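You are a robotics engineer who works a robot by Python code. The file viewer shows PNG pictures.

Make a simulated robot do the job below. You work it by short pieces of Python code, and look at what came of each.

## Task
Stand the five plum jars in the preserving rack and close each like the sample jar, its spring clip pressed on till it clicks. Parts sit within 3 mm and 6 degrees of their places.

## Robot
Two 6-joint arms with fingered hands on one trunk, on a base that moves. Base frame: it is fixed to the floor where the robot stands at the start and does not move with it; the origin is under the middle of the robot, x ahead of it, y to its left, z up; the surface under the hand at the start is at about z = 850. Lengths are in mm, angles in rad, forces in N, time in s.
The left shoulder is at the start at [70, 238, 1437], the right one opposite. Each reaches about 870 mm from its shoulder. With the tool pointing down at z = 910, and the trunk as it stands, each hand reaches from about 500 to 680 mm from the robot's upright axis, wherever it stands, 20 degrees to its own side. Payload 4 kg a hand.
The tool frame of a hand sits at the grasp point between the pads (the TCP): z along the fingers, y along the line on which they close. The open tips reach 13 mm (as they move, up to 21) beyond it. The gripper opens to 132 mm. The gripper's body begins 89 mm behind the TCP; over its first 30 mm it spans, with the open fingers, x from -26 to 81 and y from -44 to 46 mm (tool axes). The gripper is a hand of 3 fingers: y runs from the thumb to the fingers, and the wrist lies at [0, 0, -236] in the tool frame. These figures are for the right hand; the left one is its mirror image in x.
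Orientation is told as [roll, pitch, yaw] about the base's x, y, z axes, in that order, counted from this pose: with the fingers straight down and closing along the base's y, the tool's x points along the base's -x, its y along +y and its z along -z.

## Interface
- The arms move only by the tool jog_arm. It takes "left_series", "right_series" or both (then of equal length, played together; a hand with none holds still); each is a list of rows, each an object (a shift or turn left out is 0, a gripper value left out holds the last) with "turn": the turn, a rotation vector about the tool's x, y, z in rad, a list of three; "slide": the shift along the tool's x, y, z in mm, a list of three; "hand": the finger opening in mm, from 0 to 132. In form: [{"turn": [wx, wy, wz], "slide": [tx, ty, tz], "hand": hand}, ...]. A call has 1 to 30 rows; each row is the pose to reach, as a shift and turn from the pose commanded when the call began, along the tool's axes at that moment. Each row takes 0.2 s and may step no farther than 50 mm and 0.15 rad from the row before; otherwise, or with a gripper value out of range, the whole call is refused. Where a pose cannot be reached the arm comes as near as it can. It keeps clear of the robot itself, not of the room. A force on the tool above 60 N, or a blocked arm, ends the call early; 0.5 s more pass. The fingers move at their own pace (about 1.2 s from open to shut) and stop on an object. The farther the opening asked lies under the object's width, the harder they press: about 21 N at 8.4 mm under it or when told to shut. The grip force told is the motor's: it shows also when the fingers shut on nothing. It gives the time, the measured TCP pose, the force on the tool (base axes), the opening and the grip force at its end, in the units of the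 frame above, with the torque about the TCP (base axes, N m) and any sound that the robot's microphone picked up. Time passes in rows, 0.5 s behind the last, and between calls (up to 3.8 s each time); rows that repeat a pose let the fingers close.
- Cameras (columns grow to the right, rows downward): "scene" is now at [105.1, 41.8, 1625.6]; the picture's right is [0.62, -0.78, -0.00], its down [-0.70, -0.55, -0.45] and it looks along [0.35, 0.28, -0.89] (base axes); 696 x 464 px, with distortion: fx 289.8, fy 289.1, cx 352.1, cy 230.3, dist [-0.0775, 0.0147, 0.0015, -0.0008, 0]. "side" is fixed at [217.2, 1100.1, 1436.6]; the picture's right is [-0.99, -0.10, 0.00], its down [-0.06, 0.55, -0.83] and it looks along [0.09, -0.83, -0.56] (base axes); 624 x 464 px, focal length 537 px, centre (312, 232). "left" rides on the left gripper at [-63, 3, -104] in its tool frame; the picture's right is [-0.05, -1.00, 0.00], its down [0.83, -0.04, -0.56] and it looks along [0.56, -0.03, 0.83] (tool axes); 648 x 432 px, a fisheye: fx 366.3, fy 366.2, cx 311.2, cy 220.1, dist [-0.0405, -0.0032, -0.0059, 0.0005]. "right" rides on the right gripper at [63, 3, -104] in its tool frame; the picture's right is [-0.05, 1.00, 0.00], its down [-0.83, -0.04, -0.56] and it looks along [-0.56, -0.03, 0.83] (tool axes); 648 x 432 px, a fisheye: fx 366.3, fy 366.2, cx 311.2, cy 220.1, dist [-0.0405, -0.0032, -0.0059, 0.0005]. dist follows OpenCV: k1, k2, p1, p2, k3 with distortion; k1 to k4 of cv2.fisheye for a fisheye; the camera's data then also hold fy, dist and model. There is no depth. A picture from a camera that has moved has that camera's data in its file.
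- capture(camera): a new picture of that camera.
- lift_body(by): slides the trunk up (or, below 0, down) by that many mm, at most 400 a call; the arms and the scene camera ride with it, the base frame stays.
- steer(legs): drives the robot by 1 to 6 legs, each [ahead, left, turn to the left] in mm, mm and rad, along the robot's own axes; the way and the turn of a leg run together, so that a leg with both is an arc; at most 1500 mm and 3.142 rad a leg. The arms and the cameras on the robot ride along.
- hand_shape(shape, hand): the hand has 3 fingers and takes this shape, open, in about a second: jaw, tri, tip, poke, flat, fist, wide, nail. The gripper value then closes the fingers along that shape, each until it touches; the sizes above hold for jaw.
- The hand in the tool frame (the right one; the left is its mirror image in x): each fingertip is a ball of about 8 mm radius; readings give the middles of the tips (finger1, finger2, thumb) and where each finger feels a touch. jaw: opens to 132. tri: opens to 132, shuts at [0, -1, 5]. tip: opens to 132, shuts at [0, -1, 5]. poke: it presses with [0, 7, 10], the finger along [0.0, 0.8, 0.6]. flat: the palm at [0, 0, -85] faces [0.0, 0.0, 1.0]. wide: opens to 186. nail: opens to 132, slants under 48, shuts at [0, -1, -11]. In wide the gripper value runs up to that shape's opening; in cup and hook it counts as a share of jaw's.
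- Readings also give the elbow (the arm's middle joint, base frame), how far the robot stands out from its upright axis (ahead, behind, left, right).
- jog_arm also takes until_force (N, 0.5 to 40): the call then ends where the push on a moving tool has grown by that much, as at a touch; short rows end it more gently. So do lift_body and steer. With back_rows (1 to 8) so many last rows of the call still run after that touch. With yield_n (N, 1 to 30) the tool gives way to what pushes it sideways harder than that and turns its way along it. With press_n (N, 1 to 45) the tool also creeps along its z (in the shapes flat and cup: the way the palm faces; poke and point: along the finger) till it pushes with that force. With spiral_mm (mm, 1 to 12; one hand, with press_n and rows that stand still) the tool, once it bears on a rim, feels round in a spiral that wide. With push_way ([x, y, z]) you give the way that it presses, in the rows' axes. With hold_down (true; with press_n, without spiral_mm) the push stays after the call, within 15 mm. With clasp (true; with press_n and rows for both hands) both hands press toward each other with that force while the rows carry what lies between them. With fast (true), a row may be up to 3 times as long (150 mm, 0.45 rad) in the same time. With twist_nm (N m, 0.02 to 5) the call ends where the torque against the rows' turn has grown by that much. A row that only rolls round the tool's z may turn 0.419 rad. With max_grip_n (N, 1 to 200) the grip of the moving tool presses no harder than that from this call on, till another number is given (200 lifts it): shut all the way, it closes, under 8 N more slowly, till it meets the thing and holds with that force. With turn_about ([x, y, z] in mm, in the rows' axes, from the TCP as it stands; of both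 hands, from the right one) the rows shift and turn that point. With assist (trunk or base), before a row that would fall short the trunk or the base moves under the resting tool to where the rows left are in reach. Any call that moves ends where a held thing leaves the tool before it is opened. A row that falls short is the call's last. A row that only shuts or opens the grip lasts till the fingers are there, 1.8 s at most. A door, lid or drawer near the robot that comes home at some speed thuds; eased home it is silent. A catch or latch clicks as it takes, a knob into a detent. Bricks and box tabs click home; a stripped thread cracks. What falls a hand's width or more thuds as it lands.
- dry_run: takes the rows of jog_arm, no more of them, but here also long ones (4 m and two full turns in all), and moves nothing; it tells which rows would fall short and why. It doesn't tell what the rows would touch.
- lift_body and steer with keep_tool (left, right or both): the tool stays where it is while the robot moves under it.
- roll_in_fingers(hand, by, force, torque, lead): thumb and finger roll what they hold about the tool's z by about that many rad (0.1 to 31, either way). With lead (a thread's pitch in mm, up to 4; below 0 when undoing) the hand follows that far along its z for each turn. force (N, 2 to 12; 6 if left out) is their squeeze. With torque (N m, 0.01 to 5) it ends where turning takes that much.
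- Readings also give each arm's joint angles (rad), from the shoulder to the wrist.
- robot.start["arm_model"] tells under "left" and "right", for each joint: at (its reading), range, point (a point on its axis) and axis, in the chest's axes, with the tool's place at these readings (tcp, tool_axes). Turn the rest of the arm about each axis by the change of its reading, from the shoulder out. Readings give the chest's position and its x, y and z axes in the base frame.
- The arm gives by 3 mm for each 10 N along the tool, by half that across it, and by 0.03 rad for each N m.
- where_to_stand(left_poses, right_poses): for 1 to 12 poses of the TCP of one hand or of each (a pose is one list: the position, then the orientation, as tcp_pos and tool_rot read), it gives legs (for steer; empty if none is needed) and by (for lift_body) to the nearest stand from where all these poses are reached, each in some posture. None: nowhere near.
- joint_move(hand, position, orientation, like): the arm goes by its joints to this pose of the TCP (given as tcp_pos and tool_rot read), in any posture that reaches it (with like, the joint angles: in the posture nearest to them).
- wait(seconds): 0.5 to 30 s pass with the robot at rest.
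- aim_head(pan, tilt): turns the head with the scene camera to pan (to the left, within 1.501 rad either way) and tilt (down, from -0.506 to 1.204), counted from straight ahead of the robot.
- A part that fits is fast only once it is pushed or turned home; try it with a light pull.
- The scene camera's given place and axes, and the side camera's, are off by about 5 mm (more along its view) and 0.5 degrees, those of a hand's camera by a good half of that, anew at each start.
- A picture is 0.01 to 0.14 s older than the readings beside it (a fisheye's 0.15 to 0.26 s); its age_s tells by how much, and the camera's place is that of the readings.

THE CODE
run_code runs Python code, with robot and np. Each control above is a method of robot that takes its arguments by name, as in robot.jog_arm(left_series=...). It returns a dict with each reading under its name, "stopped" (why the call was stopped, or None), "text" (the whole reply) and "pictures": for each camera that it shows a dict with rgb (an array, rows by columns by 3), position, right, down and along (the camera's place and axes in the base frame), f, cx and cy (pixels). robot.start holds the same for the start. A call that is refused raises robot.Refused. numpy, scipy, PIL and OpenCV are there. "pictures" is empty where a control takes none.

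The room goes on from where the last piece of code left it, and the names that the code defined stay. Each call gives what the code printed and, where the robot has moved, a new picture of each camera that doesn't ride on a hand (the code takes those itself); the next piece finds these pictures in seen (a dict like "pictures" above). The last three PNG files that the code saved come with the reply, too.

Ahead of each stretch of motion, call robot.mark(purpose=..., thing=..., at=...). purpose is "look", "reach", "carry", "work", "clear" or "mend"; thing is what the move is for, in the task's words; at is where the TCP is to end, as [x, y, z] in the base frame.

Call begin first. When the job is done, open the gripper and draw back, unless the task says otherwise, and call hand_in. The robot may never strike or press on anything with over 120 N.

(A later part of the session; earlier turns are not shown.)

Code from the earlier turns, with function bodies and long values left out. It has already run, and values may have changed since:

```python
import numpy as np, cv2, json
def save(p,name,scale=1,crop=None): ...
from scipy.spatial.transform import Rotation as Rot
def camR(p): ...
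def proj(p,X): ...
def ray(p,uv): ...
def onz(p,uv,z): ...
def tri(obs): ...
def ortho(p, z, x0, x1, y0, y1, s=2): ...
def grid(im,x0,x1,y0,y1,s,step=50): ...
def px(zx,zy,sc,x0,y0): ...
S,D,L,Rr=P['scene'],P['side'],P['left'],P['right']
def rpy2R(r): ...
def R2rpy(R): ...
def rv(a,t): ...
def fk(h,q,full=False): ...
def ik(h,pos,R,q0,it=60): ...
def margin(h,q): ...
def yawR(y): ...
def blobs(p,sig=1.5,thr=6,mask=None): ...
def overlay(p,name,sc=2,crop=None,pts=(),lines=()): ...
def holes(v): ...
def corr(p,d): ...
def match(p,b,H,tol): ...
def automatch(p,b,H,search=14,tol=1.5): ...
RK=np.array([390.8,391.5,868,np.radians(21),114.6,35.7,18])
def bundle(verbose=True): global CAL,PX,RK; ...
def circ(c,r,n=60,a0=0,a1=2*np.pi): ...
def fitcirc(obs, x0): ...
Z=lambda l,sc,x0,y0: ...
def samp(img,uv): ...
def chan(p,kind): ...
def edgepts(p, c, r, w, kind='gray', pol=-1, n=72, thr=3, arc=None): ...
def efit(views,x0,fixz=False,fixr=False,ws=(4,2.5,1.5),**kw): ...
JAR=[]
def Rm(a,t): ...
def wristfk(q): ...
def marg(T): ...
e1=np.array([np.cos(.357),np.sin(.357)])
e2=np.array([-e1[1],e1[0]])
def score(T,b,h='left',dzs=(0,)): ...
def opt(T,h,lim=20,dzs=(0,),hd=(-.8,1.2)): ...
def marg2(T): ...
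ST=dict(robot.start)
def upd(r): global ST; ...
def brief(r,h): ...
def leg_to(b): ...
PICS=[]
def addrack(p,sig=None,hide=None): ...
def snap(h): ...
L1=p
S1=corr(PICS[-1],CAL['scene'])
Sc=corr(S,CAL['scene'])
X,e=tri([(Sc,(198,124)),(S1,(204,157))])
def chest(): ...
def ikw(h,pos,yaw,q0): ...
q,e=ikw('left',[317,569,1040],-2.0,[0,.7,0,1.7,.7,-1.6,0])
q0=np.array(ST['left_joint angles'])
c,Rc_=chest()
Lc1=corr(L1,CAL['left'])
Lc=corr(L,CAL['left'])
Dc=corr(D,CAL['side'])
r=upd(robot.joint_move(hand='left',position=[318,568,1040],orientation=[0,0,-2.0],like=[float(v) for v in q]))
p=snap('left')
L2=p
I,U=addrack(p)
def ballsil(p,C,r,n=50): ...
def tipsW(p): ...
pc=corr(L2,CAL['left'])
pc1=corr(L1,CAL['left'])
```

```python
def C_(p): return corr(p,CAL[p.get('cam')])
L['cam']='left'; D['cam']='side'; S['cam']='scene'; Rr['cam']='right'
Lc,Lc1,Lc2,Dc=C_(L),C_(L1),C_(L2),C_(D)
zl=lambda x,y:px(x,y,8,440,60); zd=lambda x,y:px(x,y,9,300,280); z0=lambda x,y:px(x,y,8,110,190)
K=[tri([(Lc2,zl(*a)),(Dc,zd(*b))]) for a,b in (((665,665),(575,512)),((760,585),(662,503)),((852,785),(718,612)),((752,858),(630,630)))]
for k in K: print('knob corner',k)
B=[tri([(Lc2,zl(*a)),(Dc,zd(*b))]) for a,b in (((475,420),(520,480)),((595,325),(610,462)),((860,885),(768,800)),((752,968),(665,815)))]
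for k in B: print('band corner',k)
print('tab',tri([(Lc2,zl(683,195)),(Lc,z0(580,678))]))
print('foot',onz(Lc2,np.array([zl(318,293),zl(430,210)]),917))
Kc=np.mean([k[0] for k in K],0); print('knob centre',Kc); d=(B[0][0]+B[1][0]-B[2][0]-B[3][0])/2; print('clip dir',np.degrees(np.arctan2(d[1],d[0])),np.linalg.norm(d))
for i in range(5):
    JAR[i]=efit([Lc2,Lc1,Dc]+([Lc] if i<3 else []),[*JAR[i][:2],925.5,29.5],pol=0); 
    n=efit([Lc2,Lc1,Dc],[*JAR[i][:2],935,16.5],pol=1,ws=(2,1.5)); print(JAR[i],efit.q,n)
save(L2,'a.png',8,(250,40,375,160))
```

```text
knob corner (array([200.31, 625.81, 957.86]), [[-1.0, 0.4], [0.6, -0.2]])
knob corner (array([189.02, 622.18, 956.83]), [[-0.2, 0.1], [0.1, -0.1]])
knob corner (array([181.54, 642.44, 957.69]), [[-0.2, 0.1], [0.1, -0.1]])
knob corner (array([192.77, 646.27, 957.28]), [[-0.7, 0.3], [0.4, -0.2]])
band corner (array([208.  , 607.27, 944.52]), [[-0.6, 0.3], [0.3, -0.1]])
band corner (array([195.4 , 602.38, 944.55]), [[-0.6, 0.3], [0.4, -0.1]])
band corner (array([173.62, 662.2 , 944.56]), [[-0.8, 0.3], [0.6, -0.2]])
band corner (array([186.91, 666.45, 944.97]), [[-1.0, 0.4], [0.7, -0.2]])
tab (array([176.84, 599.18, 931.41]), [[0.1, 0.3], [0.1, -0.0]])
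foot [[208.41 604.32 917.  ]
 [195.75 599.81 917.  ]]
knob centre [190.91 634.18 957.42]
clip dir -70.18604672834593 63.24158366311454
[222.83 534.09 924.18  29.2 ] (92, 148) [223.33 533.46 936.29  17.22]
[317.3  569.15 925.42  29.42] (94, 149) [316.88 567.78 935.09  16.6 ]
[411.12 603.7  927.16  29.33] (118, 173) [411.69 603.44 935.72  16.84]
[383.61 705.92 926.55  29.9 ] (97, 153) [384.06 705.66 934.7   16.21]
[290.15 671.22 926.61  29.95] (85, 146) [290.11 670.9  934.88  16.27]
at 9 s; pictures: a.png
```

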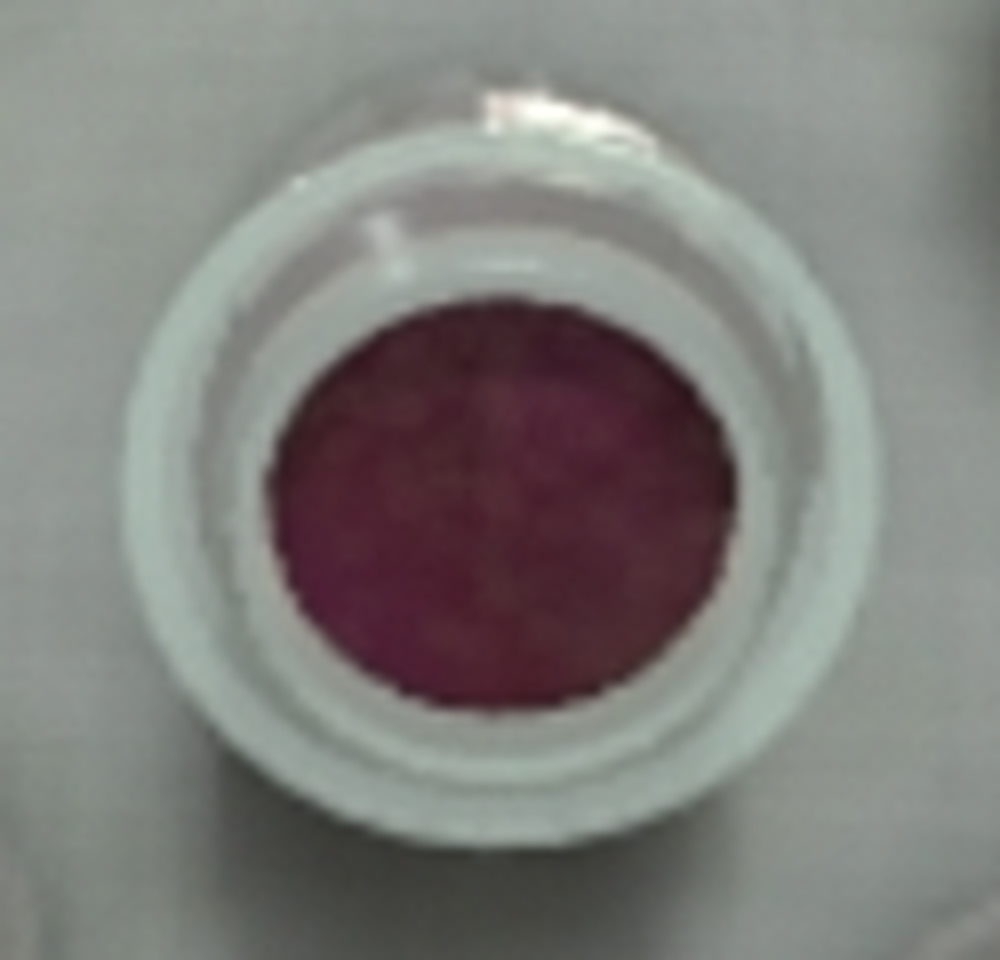

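```python
def pose(h): return np.array(ST[h+'_tcp_pos'],float),rpy2R(ST[h+'_tool_rot'])
def wrap(a): return (a+np.pi)%(2*np.pi)-np.pi
def plan(h,wps,vmax=42,acc=16,blend=25,vend=None):
    # wps: [x,y,z,yaw]; gives world poses, one per row
    p0,Rn=pose(h); y0=ST[h+'_tool_rot'][2]; KY=vmax/0.138
    W=[np.r_[p0,y0]]
    for w in wps:
        w=np.array(w,float); w[3]=W[-1][3]+wrap(w[3]-W[-1][3]); W.append(w)
    dist=lambda a,b:max(np.linalg.norm(a[:3]-b[:3]),KY*abs(a[3]-b[3]),1e-6)
    pts=[W[0]]
    for i in range(1,len(W)-1):
        a,b,c=W[i-1:i+2]; bl=blend[i-1] if np.ndim(blend) else blend
        A=b+(a-b)*min(bl/dist(a,b),.5 if i>1 else .8); Cc=b+(c-b)*min(bl/dist(b,c),.5 if i<len(W)-2 else .8)
        for t in np.linspace(0,1,12): pts.append((1-t)**2*A+2*t*(1-t)*b+t*t*Cc)
    pts.append(W[-1]); pts=np.array(pts); s=np.r_[0,np.cumsum([dist(a,b) for a,b in zip(pts[:-1],pts[1:])])]; Lt=s[-1]
    dec=vend or acc
    ss=np.linspace(0,Lt,400); mid=(ss[1:]+ss[:-1])/2; v=np.minimum(vmax,np.minimum(np.sqrt(2*acc*mid),np.sqrt(2*dec*(Lt-mid))))
    tt=np.r_[0,np.cumsum(np.diff(ss)/v)]; n=max(1,int(np.ceil(tt[-1])))
    sr=np.interp(np.linspace(0,tt[-1],n+1)[1:],tt,ss)
    return np.stack([np.interp(sr,s,pts[:,k]) for k in range(4)],1)
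def rows_of(h,P_,hand=None,tilt=None):
    p0,Rn=pose(h); rows=[]
    for i,w in enumerate(P_):
        R=yawR(w[3]) if tilt is None else rpy2R([tilt[0],tilt[1],w[3]])
        row={'slide':(Rn.T@(w[:3]-p0)).tolist(),'turn':Rot.from_matrix(Rn.T@R).as_rotvec().tolist()}
        hv=hand(i,w) if callable(hand) else hand
        if hv is not None: row['hand']=float(hv)
        rows.append(row)
    return rows
def go(h,wps,hand=None,dry=False,hold=0,opts={},**kw):
    P_=plan(h,wps,**kw); P_=np.r_[P_,np.tile(P_[-1],(hold,1))] if hold else P_
    rows=rows_of(h,P_,hand)
    if dry:
        r=robot.dry_run(**{h+'_series':rows[:30]}); print(len(rows),r['text']); return r
    assert len(rows)<=30,len(rows)
    r=upd(robot.jog_arm(**{h+'_series':rows},**opts)); brief(r,h); return r
def grip(h,w,n=1,**opts):
    r=upd(robot.jog_arm(**{h+'_series':[{'hand':w}]*n},**opts)); brief(r,h); print('   tips',r[h+'_fingertips']); return r
YJ=-2.0
j=JAR[1]
go('left',[[j[0],j[1],917,YJ]],hand=80,dry=True)
robot.mark(purpose='reach',thing='plum jar 1',at=[j[0],j[1],917])
r=go('left',[[j[0],j[1],917,YJ]],hand=80,vmax=30,acc=10,vend=7)
print(r['text'])
p=snap('left'); pc=C_(p); overlay(p,'a.png',2,lines=[proj(pc,circ(x,x[3])) for x in JAR]+[ballsil(pc,C,8) for C in tipsW(pc)])
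```

```text
6 every row is in reach
left fingertips at the last pose, as now bent (base frame): [[380.0, 527.0, 912.0], [390.0, 549.0, 912.0], [249.0, 600.0, 913.0]]
t 11.2 pos [316.5 567.6 934.2] rot [-0.056, 0.011, -2.008] F [-1.5, 1.3, 39.7] T [0.96, 2.03, -0.08] w 81.5 g 0.2 stopped None ["left joints allow a turn about the tool's z of: [2.793, -3.142]"]
t: 11.2
left_tcp_pos: [316.5, 567.6, 934.2]
left_tool_rot: [-0.056, 0.011, -2.008]
left_ft_force: [-1.5, 1.3, 39.7]
left_wrist_torque: [0.96, 2.03, -0.08]
left_gripper_width: 81.5
left_grip_force: 0.2
left_shape: jaw
left_fingertips: [[-12.4, 47.5, 5.0], [12.2, 46.6, 5.2], [-0.2, -57.4, 2.0]]
left_touch: [-, -, [-0.5, -56.6, 6.8]]
left_joint angles: [-0.065, 0.62, 0.0, 1.541, 0.602, -1.538, -0.157]
left_elbow: [23.2, 632.6, 1221.3]
right_tcp_pos: [270.6, -138.6, 1075.6]
right_tool_rot: [0.002, -0.001, -0.295]
right_ft_force: [-0.6, 0.4, -0.6]
right_wrist_torque: [0.0, 0.0, 0.02]
right_gripper_width: 131.7
right_grip_force: 0.1
right_shape: jaw
right_fingertips: [[11.5, 73.1, 4.8], [-11.6, 74.6, 5.2], [0.2, -75.7, 4.1]]
right_joint angles: [0.473, 0.0, 0.0, 1.517, -0.002, -1.991, -1.571]
right_elbow: [-14.2, -46.3, 1212.1]
left joints allow a turn about the tool's z of: [2.793, -3.142]
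trunk travel left (down, up): [-928.0, 12.0]
robot x, y, heading: [-179.4, 251.2, -0.298]
stands out: [581.0, 266.0, 501.0, 326.0]
chest position: [-180.2, 246.3, 1482.5]
chest axes: [[0.9568, -0.2907, 0.0007], [0.2907, 0.9568, 0.0029], [-0.0015, -0.0026, 1.0]]
head pan, tilt: [0.67, 1.098]
at 11 s; pictures: scene, side, a.png
```

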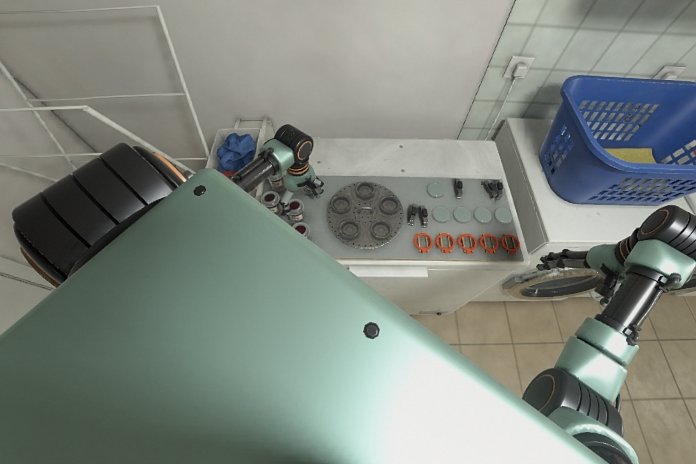

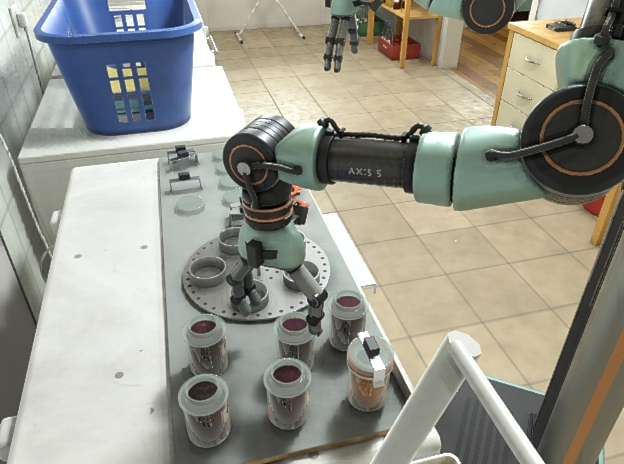

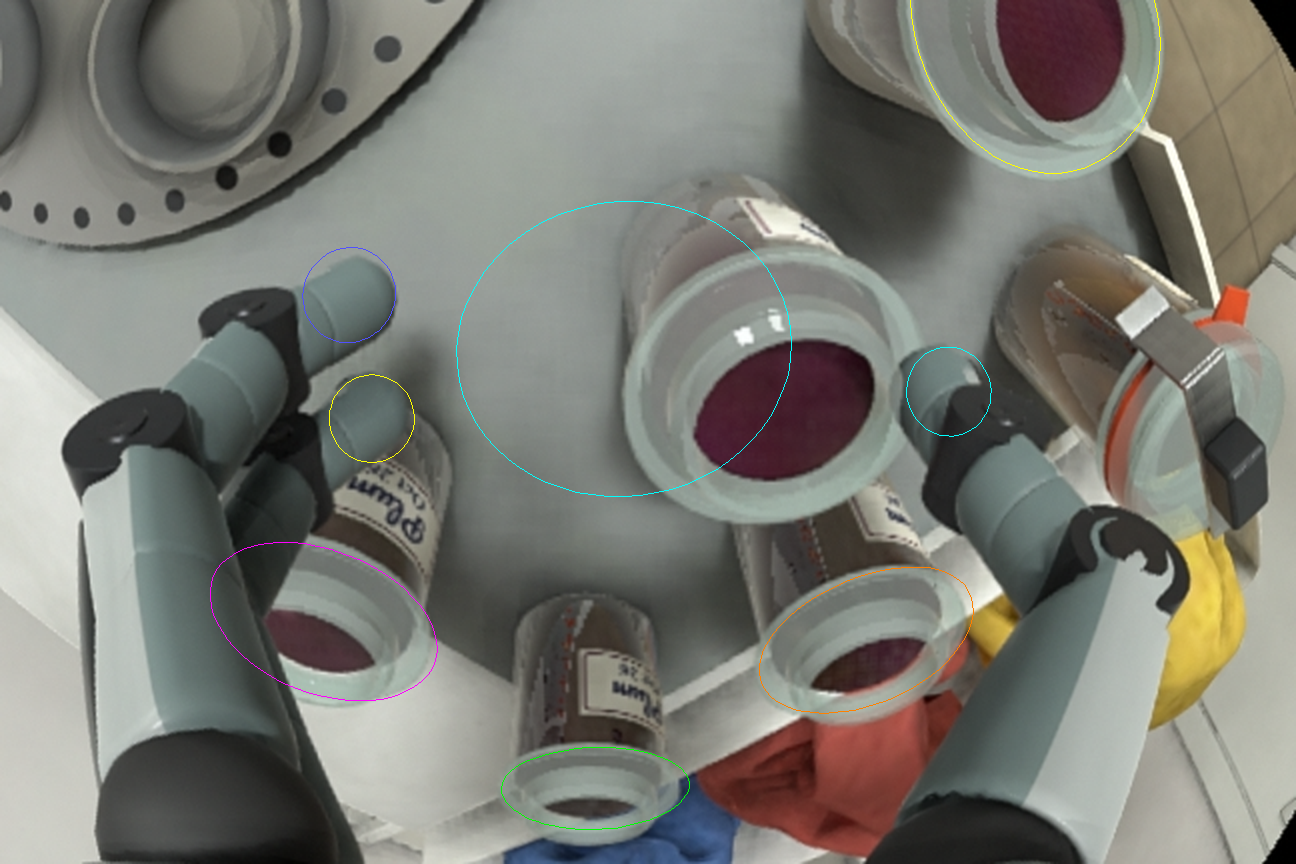

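```python
L3=p; D3=snap('side'); Dc3=C_(D3); pc=C_(L3)
j=JAR[1]
overlay(D3,'a.png',8,(225,255,375,400),lines=[proj(Dc3,circ(j,29.5)),proj(Dc3,circ([j[0],j[1],860],26.5))]+[ballsil(Dc3,C,8) for C in tipsW(pc)])
overlay(L3,'b.png',4,(220,50,520,300),lines=[proj(pc,circ(j,29.5)),proj(pc,circ([j[0],j[1],860],26.5))])
g=onz(pc,(385,192),926); print(g)
x=efit([pc],[*g,29.5],fixr=True,pol=0); print(x,efit.q)
x=efit([pc,Dc3],x,fixr=True,pol=0); print(x,efit.q)
print(tipsW(pc))
print(rows_of('left',plan('left',[[j[0],j[1],917,YJ]])))
```

```text
[294.85 583.27 926.  ]
[293.41 585.73 928.12  29.5 ] (45, 64)
[293.45 586.83 927.1   29.5 ] (58, 107)
[[354.   536.48 926.41]
 [363.59 559.15 926.53]
 [264.39 591.72 935.41]]
[{'slide': [0.35352828181452645, 0.2346682460788125, 3.901628229512208], 'turn': [-0.055989431570566815, -0.011047970702293184, -0.001507563561857054]}, {'slide': [1.2038165970867853, 0.7990804243127048, 13.285626808248319], 'turn': [-0.05596524511290166, -0.011170237021828566, -0.005874265070066571]}, {'slide': [1.5573448789013116, 1.0337486703915173, 17.187255037760526], 'turn': [-0.05595513658600954, -0.011221061950492451, -0.007689828629349111]}]
at 11 s; pictures: a.png, b.png
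```

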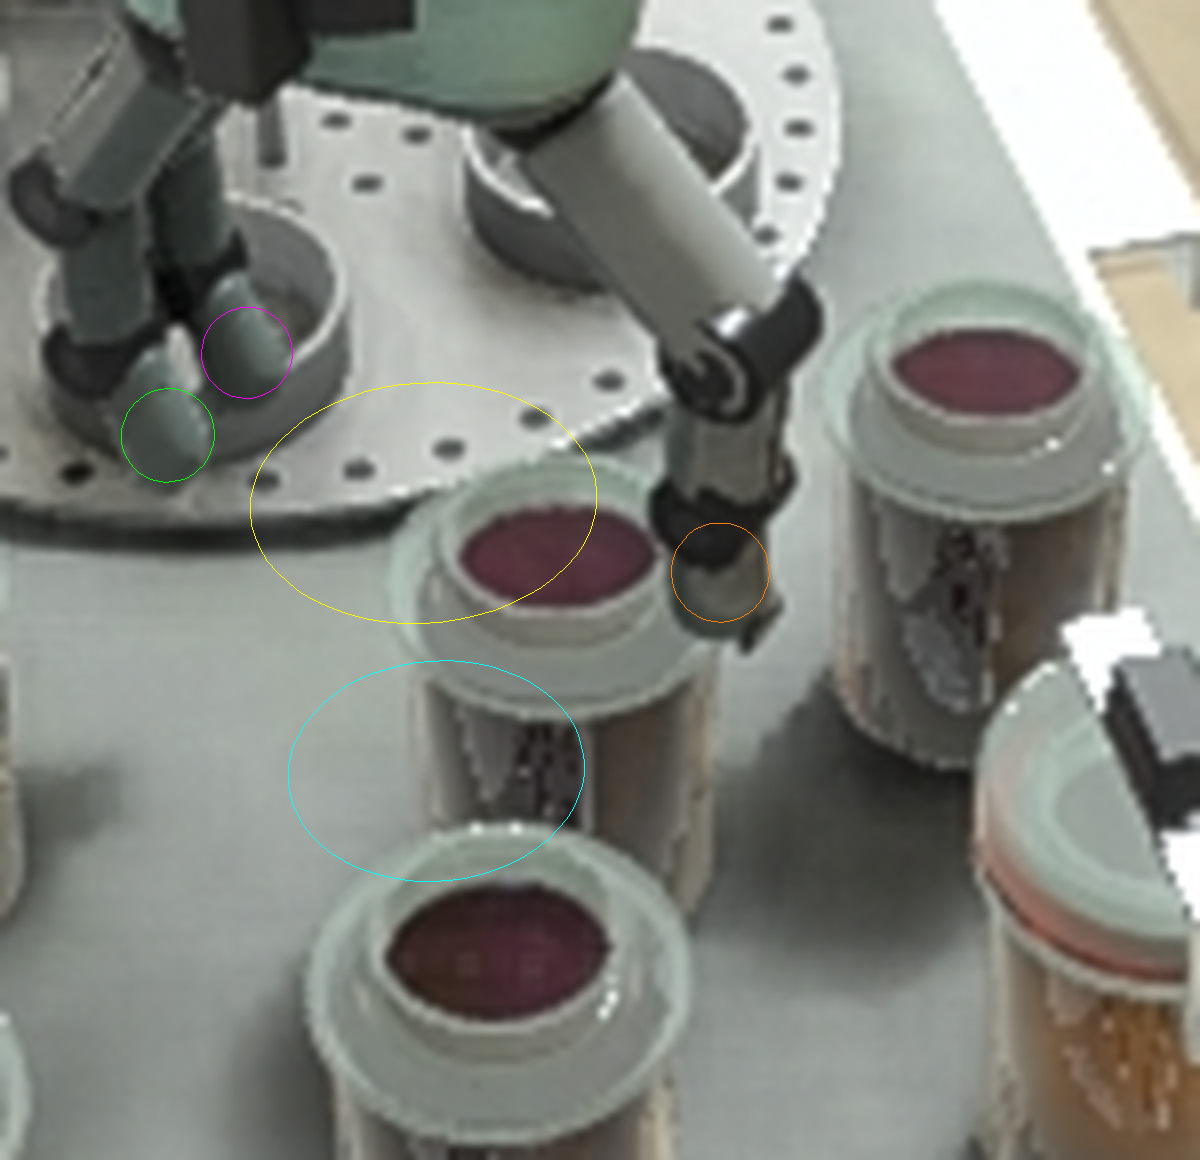

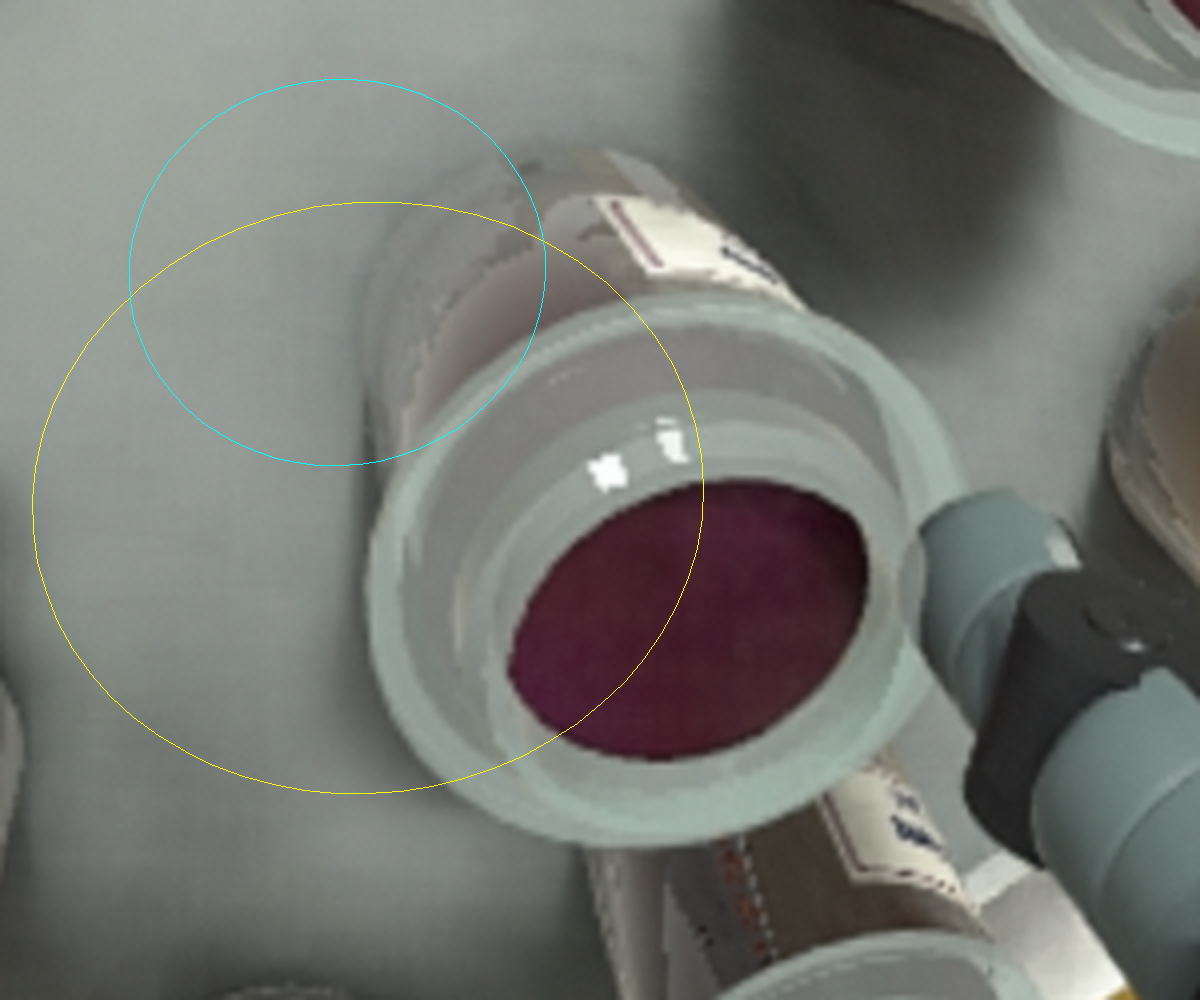

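```python
CMD={'left':np.array([JAR[1][0],JAR[1][1],917,YJ]),'right':None}
def pose(h):
    if CMD[h] is None: return np.array(ST[h+'_tcp_pos'],float),rpy2R(ST[h+'_tool_rot'])
    return CMD[h][:3].copy(),yawR(CMD[h][3])
def plan(h,wps,vmax=42,acc=16,blend=25,vend=None):
    p0,Rn=pose(h); y0=R2rpy(Rn)[2]; KY=vmax/0.138
    W=[np.r_[p0,y0]]
    for w in wps:
        w=np.array(w,float); w[3]=W[-1][3]+wrap(w[3]-W[-1][3]); W.append(w)
    dist=lambda a,b:max(np.linalg.norm(a[:3]-b[:3]),KY*abs(a[3]-b[3]),1e-6)
    pts=[W[0]]
    for i in range(1,len(W)-1):
        a,b,c=W[i-1:i+2]; bl=blend[i-1] if np.ndim(blend) else blend
        A=b+(a-b)*min(bl/dist(a,b),.5 if i>1 else .8); Cc=b+(c-b)*min(bl/dist(b,c),.5 if i<len(W)-2 else .8)
        for t in np.linspace(0,1,12): pts.append((1-t)**2*A+2*t*(1-t)*b+t*t*Cc)
    pts.append(W[-1]); pts=np.array(pts); s=np.r_[0,np.cumsum([dist(a,b) for a,b in zip(pts[:-1],pts[1:])])]; Lt=s[-1]
    dec=vend or acc
    ss=np.linspace(0,Lt,400); mid=(ss[1:]+ss[:-1])/2; v=np.minimum(vmax,np.minimum(np.sqrt(2*acc*mid),np.sqrt(2*dec*(Lt-mid))))
    tt=np.r_[0,np.cumsum(np.diff(ss)/v)]; n=max(1,int(np.ceil(tt[-1])))
    sr=np.interp(np.linspace(0,tt[-1],n+1)[1:],tt,ss)
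    return np.stack([np.interp(sr,s,pts[:,k]) for k in range(4)],1)
def go(h,wps,hand=None,dry=False,hold=0,opts={},**kw):
    P_=plan(h,wps,**kw); P_=np.r_[P_,np.tile(P_[-1],(hold,1))] if hold else P_
    rows=rows_of(h,P_,hand)
    if dry:
        r=robot.dry_run(**{h+'_series':rows[:30]}); print(len(rows),r['text'].split('\n')[0]); return r
    assert len(rows)<=30,len(rows)
    r=upd(robot.jog_arm(**{h+'_series':rows},**opts)); brief(r,h)
    if r['stopped'] or 'press_n' in opts: CMD[h]=None
    else: CMD[h]=P_[-1].copy(); print('   miss',np.array(r[h+'_tcp_pos'])-P_[-1][:3])
    return r
def brief(r,h):
    extra=[l for l in r['text'].split('\n') if not any(l.startswith(k) for k in ('left_','right_','t:','trunk','robot x','stands','chest','head','left joints','right joints'))]
    print(f"t {r['t']} pos",np.array(r[h+'_tcp_pos']),'rot',np.round(r[h+'_tool_rot'],3).tolist(),'F',r[h+'_ft_force'],'T',r[h+'_wrist_torque'],'w',r[h+'_gripper_width'],'g',r[h+'_grip_force'],'stopped',r['stopped'],extra,r.get(h+'_touch',''))
robot.mark(purpose='mend',thing='plum jar 1',at=[305,578,960])
r=go('left',[[317.3,569.2,948,YJ],[305,578,960,YJ]],vmax=8,acc=6,blend=6)
p=snap('left'); pc=C_(p); g=np.array([293.4,586.5,926]); x=efit([pc],[*g,29.5],fixr=True,fixz=True,pol=0,ws=(12,8,4,2.5,1.5)); print(x,efit.q)
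overlay(p,'a.png',2,lines=[proj(pc,circ(x,x[3]))]+[ballsil(pc,C,8) for C in tipsW(pc)]); print(r['left_fingertips'])
```

```text
t 13.3 pos [305.5 577.7 959.9] rot [0.004, 0.001, -2.0] F [0.3, -0.4, 0.5] T [-0.03, 0.03, -0.02] w 78.7 g 0.1 stopped None [] 
   miss [ 0.5 -0.3 -0.1]
[305.36 580.83 926.    29.5 ] (22, 45)
[[-11.4, 48.4, 4.4], [12.2, 47.9, 5.3], [0.3, -48.6, 3.8]]
at 13 s; pictures: scene, side, a.png
```

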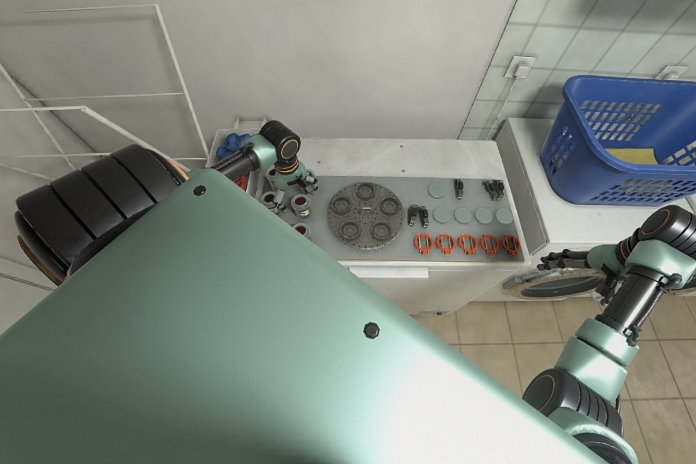

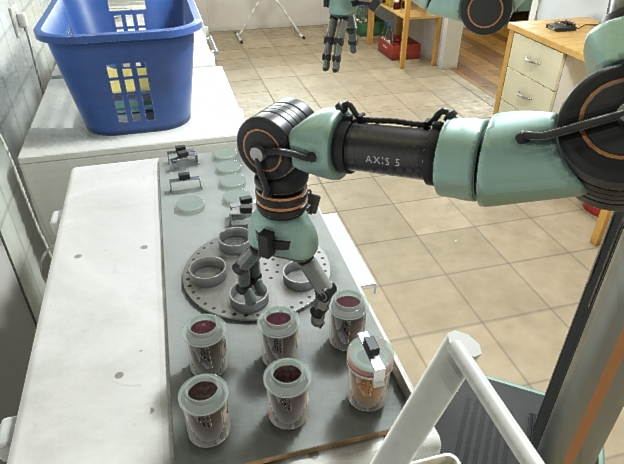

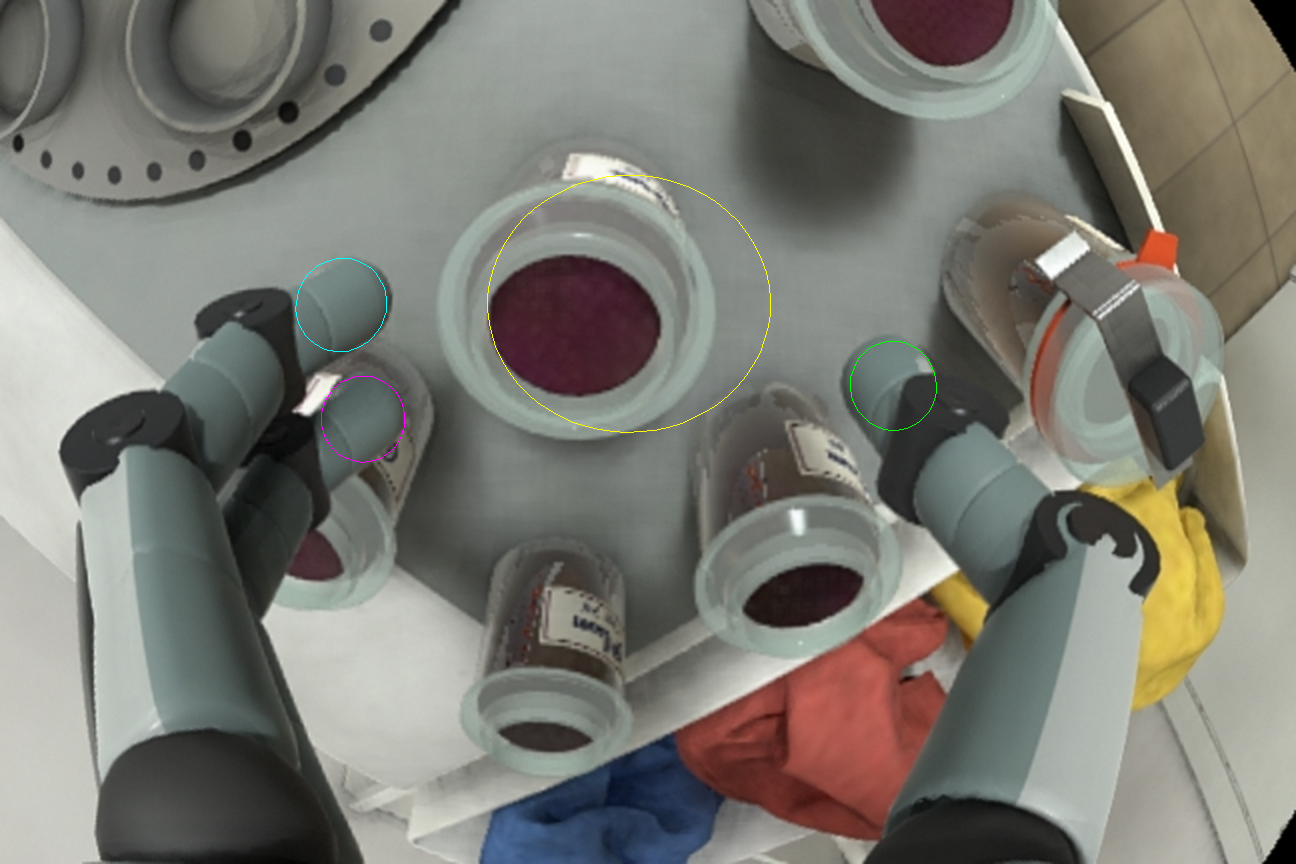

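```python
L4=p; I,U=addrack(L4); bundle(False); print(RK,CAL['left'])
pc=C_(L4); g=onz(pc,(288,153),926); x=efit([pc],[*g,29.5],fixr=True,fixz=True,pol=0); print(x,efit.q)
D4=C_(snap('side')); x=efit([pc,D4],x,pol=0); print(x,efit.q); j=x
robot.mark(purpose='reach',thing='plum jar 1',at=[j[0],j[1],918])
r=go('left',[[j[0],j[1],953,YJ],[j[0],j[1],918,YJ]],vmax=5,acc=10,blend=3,opts=dict(until_force=4))
print(r['left_fingertips'])
p=snap('left'); pc=C_(p)
overlay(p,'a.png',2,lines=[proj(pc,circ(x,x[3]))]+[ballsil(pc,C,8) for C in tipsW(pc)])
```

```text
holes 9 sig 2.7
[383.39 390.99 866.61   0.36 115.81  35.98  18.1 ] [-0.87  3.12  1.48 -0.01  0.    0.01]
[316.78 578.15 926.    29.5 ] (58, 70)
[316.46 577.99 926.26  29.63] (73, 123)
t 15.6 pos [316.7 576.7 917.1] rot [0.002, 0.001, -2.0] F [-0.2, 0.2, 0.2] T [-0.01, 0.03, -0.03] w 78.7 g 0.1 stopped None [] 
   miss [ 0.24 -1.29 -0.9 ]
[[-11.4, 48.4, 4.4], [12.2, 47.9, 5.3], [0.3, -48.6, 3.8]]
at 16 s; pictures: scene, side, a.png
```

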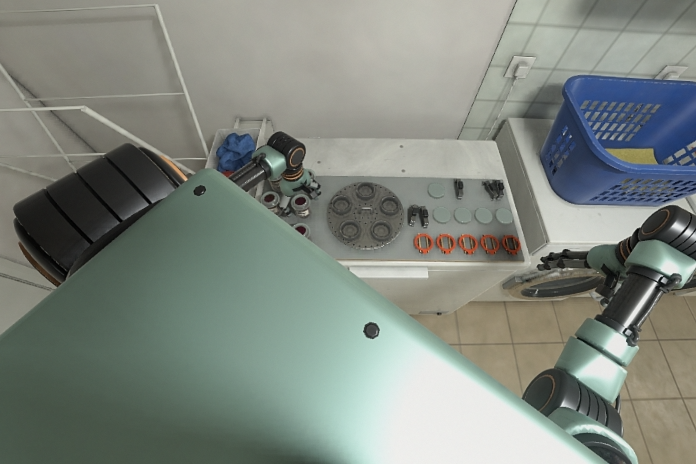

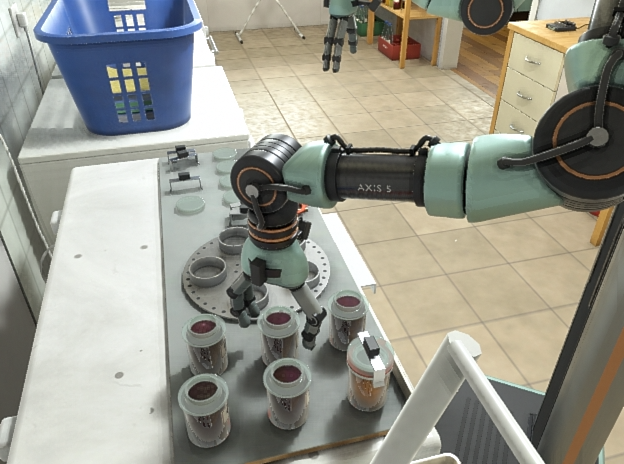

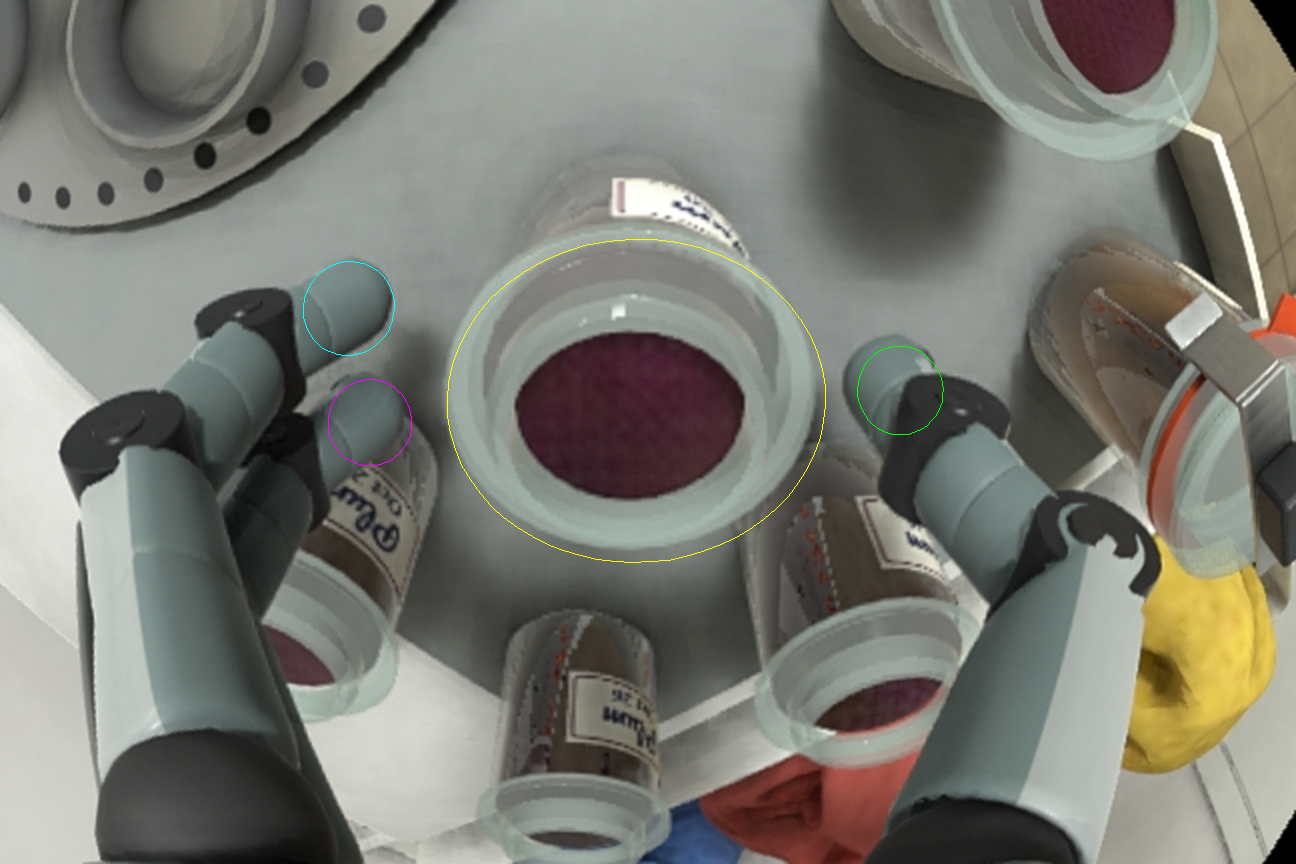

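```python
robot.mark(purpose='reach',thing='plum jar 1',at=CMD['left'][:3].tolist())
r=grip('left',40,max_grip_n=16)
p=snap('left'); G1=p; save(p,'a.png',2)
```

```text
t 17.1 pos [316.7 577.  917. ] rot [0.002, 0.001, -2.0] F [-0.8, 0.5, -0.5] T [0.03, 0.02, -0.01] w 46.1 g 15.7 stopped None [] [[-10.2, 25.3, 5.1], [8.3, 23.3, 6.0], [-0.1, -25.4, 4.1]]
   tips [[-11.7, 30.1, 5.7], [12.9, 29.8, 4.5], [0.4, -30.9, 3.8]]
at 17 s; pictures: scene, side, a.png
```

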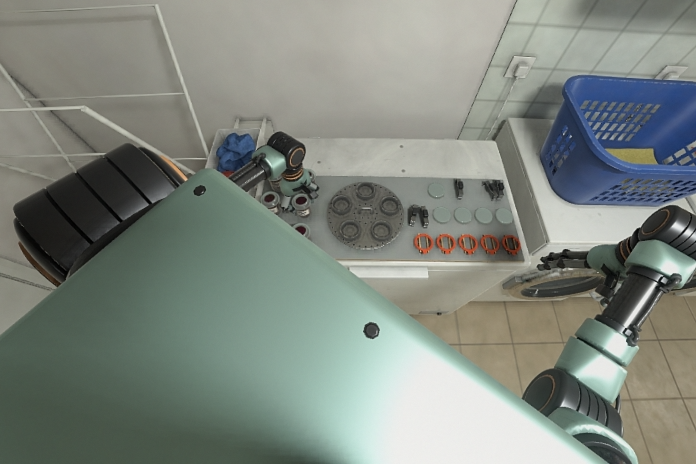

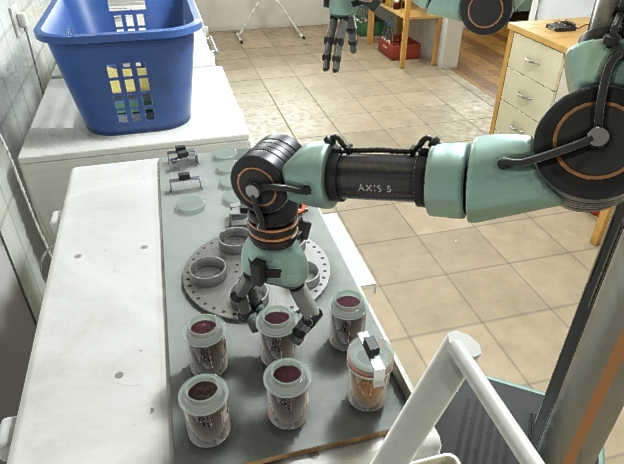

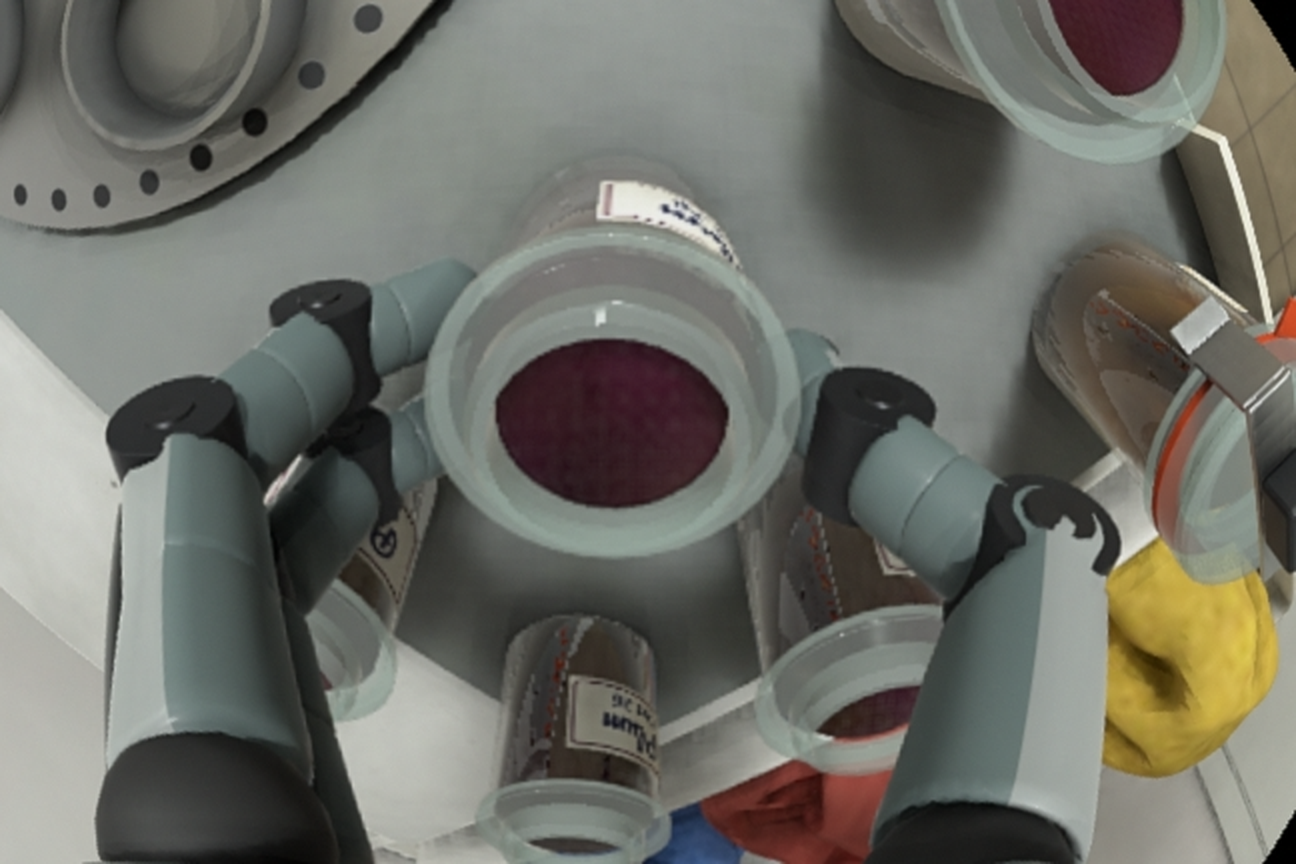

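```python
def cups():
    a=RK[3]+np.radians(72)*np.arange(5); rr=82.07*RK[4]/116.19
    return np.c_[RK[0]+rr*np.cos(a),RK[1]+rr*np.sin(a),np.full(5,RK[2]+18.4)]
c=cups()[4]; print(cups()); x0,y0=CMD['left'][:2]
robot.mark(purpose='carry',thing='plum jar 1',at=[c[0],c[1],923])
w=[[x0,y0,980,YJ],[c[0],c[1],980,YJ],[c[0],c[1],955,YJ]]
go('left',w,dry=True)
r=go('left',w,vmax=36,acc=9,vend=6,blend=[35,22]); print(r['left_fingertips'])
p=snap('left'); H1=p; I,U=addrack(p); bundle(); pc=C_(p)
overlay(p,'a.png',2,pts=U,lines=[proj(pc,circ(c,29.4)) for c in cups()])
```

```text
[[460.08 419.45 885.01]
 [380.03 472.73 885.01]
 [304.61 413.05 885.01]
 [338.06 322.89 885.01]
 [434.15 326.84 885.01]]
11 every row is in reach
t 20.4 pos [434.7 326.5 955.5] rot [0.0, 0.003, -2.002] F [-0.6, -0.1, -1.8] T [0.02, 0.0, -0.02] w 44.9 g 12.1 stopped None [] [[-10.6, 24.5, 5.6], [9.3, 25.2, 5.2], [0.2, -25.7, 5.1]]
   miss [ 0.55 -0.34  0.5 ]
[[-12.2, 30.8, 5.4], [12.9, 29.8, 4.5], [0.4, -30.9, 3.8]]
holes 22 sig 3.0
rack [383.54 389.59 863.76   0.36 116.63  36.24  18.14] 20.350914035937187 sd [0.43 0.41 1.81 0.   0.2  0.08 0.09]
left [-0.64  2.74  0.97] [-0.36  0.09  0.47] sd [0.47 1.05 1.43] [0.07 0.08 0.1 ]
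right [-0.54  2.31  1.5 ] [-0.09 -0.06  0.04] sd [1.83 1.59 1.92] [0.17 0.17 0.17]
side [-0.07  2.95 -0.97] [-0.47  0.17 -0.02] sd [1.68 1.94 1.61] [0.08 0.11 0.1 ]
scene [ 2.51  1.33 -1.  ] [-0.33 -0.    0.13] sd [2.23 2.34 2.04] [0.15 0.14 0.12]
  left 48 rms 0.17 [-0.11 -0.27 -0.23] [ 0.03 -0.01 -0.04]
  side 42 rms 0.12 [-0.02  0.03 -0.01] [-0.01 -0.   -0.  ]
  scene 42 rms 0.15 [ 0.    0.09 -0.06] [-0.02 -0.01  0.01]
  left 28 rms 0.13 [0.16 0.33 0.07] [-0.06 -0.    0.06]
  scene 46 rms 0.17 [-0.02 -0.01  0.05] [-0.01 -0.    0.01]
  left 9 rms 0.17 [-0.4  -0.15  0.2 ] [ 0.01 -0.02  0.  ]
  left 9 rms 0.4 [ 0.14 -0.73  1.01] [0.03 0.06 0.03]
  left 22 rms 0.33 [ 0.18  0.99 -2.05] [-0.02  0.01 -0.03]
ring1 [351.69 187.17 866.59] [[0.1, 0.0], [-0.1, 0.0], [-0.0, 0.1]]
ring5 [448.31 -73.31 866.82] [[0.2, -0.1], [-0.0, -0.2], [-0.3, 0.0]]
ring3 [399.92  56.87 866.97] [[0.1, -0.0], [0.2, -0.2], [-0.2, -0.1]]
lid4 [541.31 -36.26 867.39] [[0.0, -0.2], [0.1, -0.1], [-0.4, 0.5], [-0.1, 0.3]]
lid3 [517.39  28.72 867.55] [[-0.1, -0.4], [-0.0, 0.3], [0.2, 0.2], [-0.1, 0.0]]
lidA [556.83 196.91 866.97] [[0.0, -0.0], [0.0, 0.0]]
at 20 s; pictures: scene, side, a.png
```

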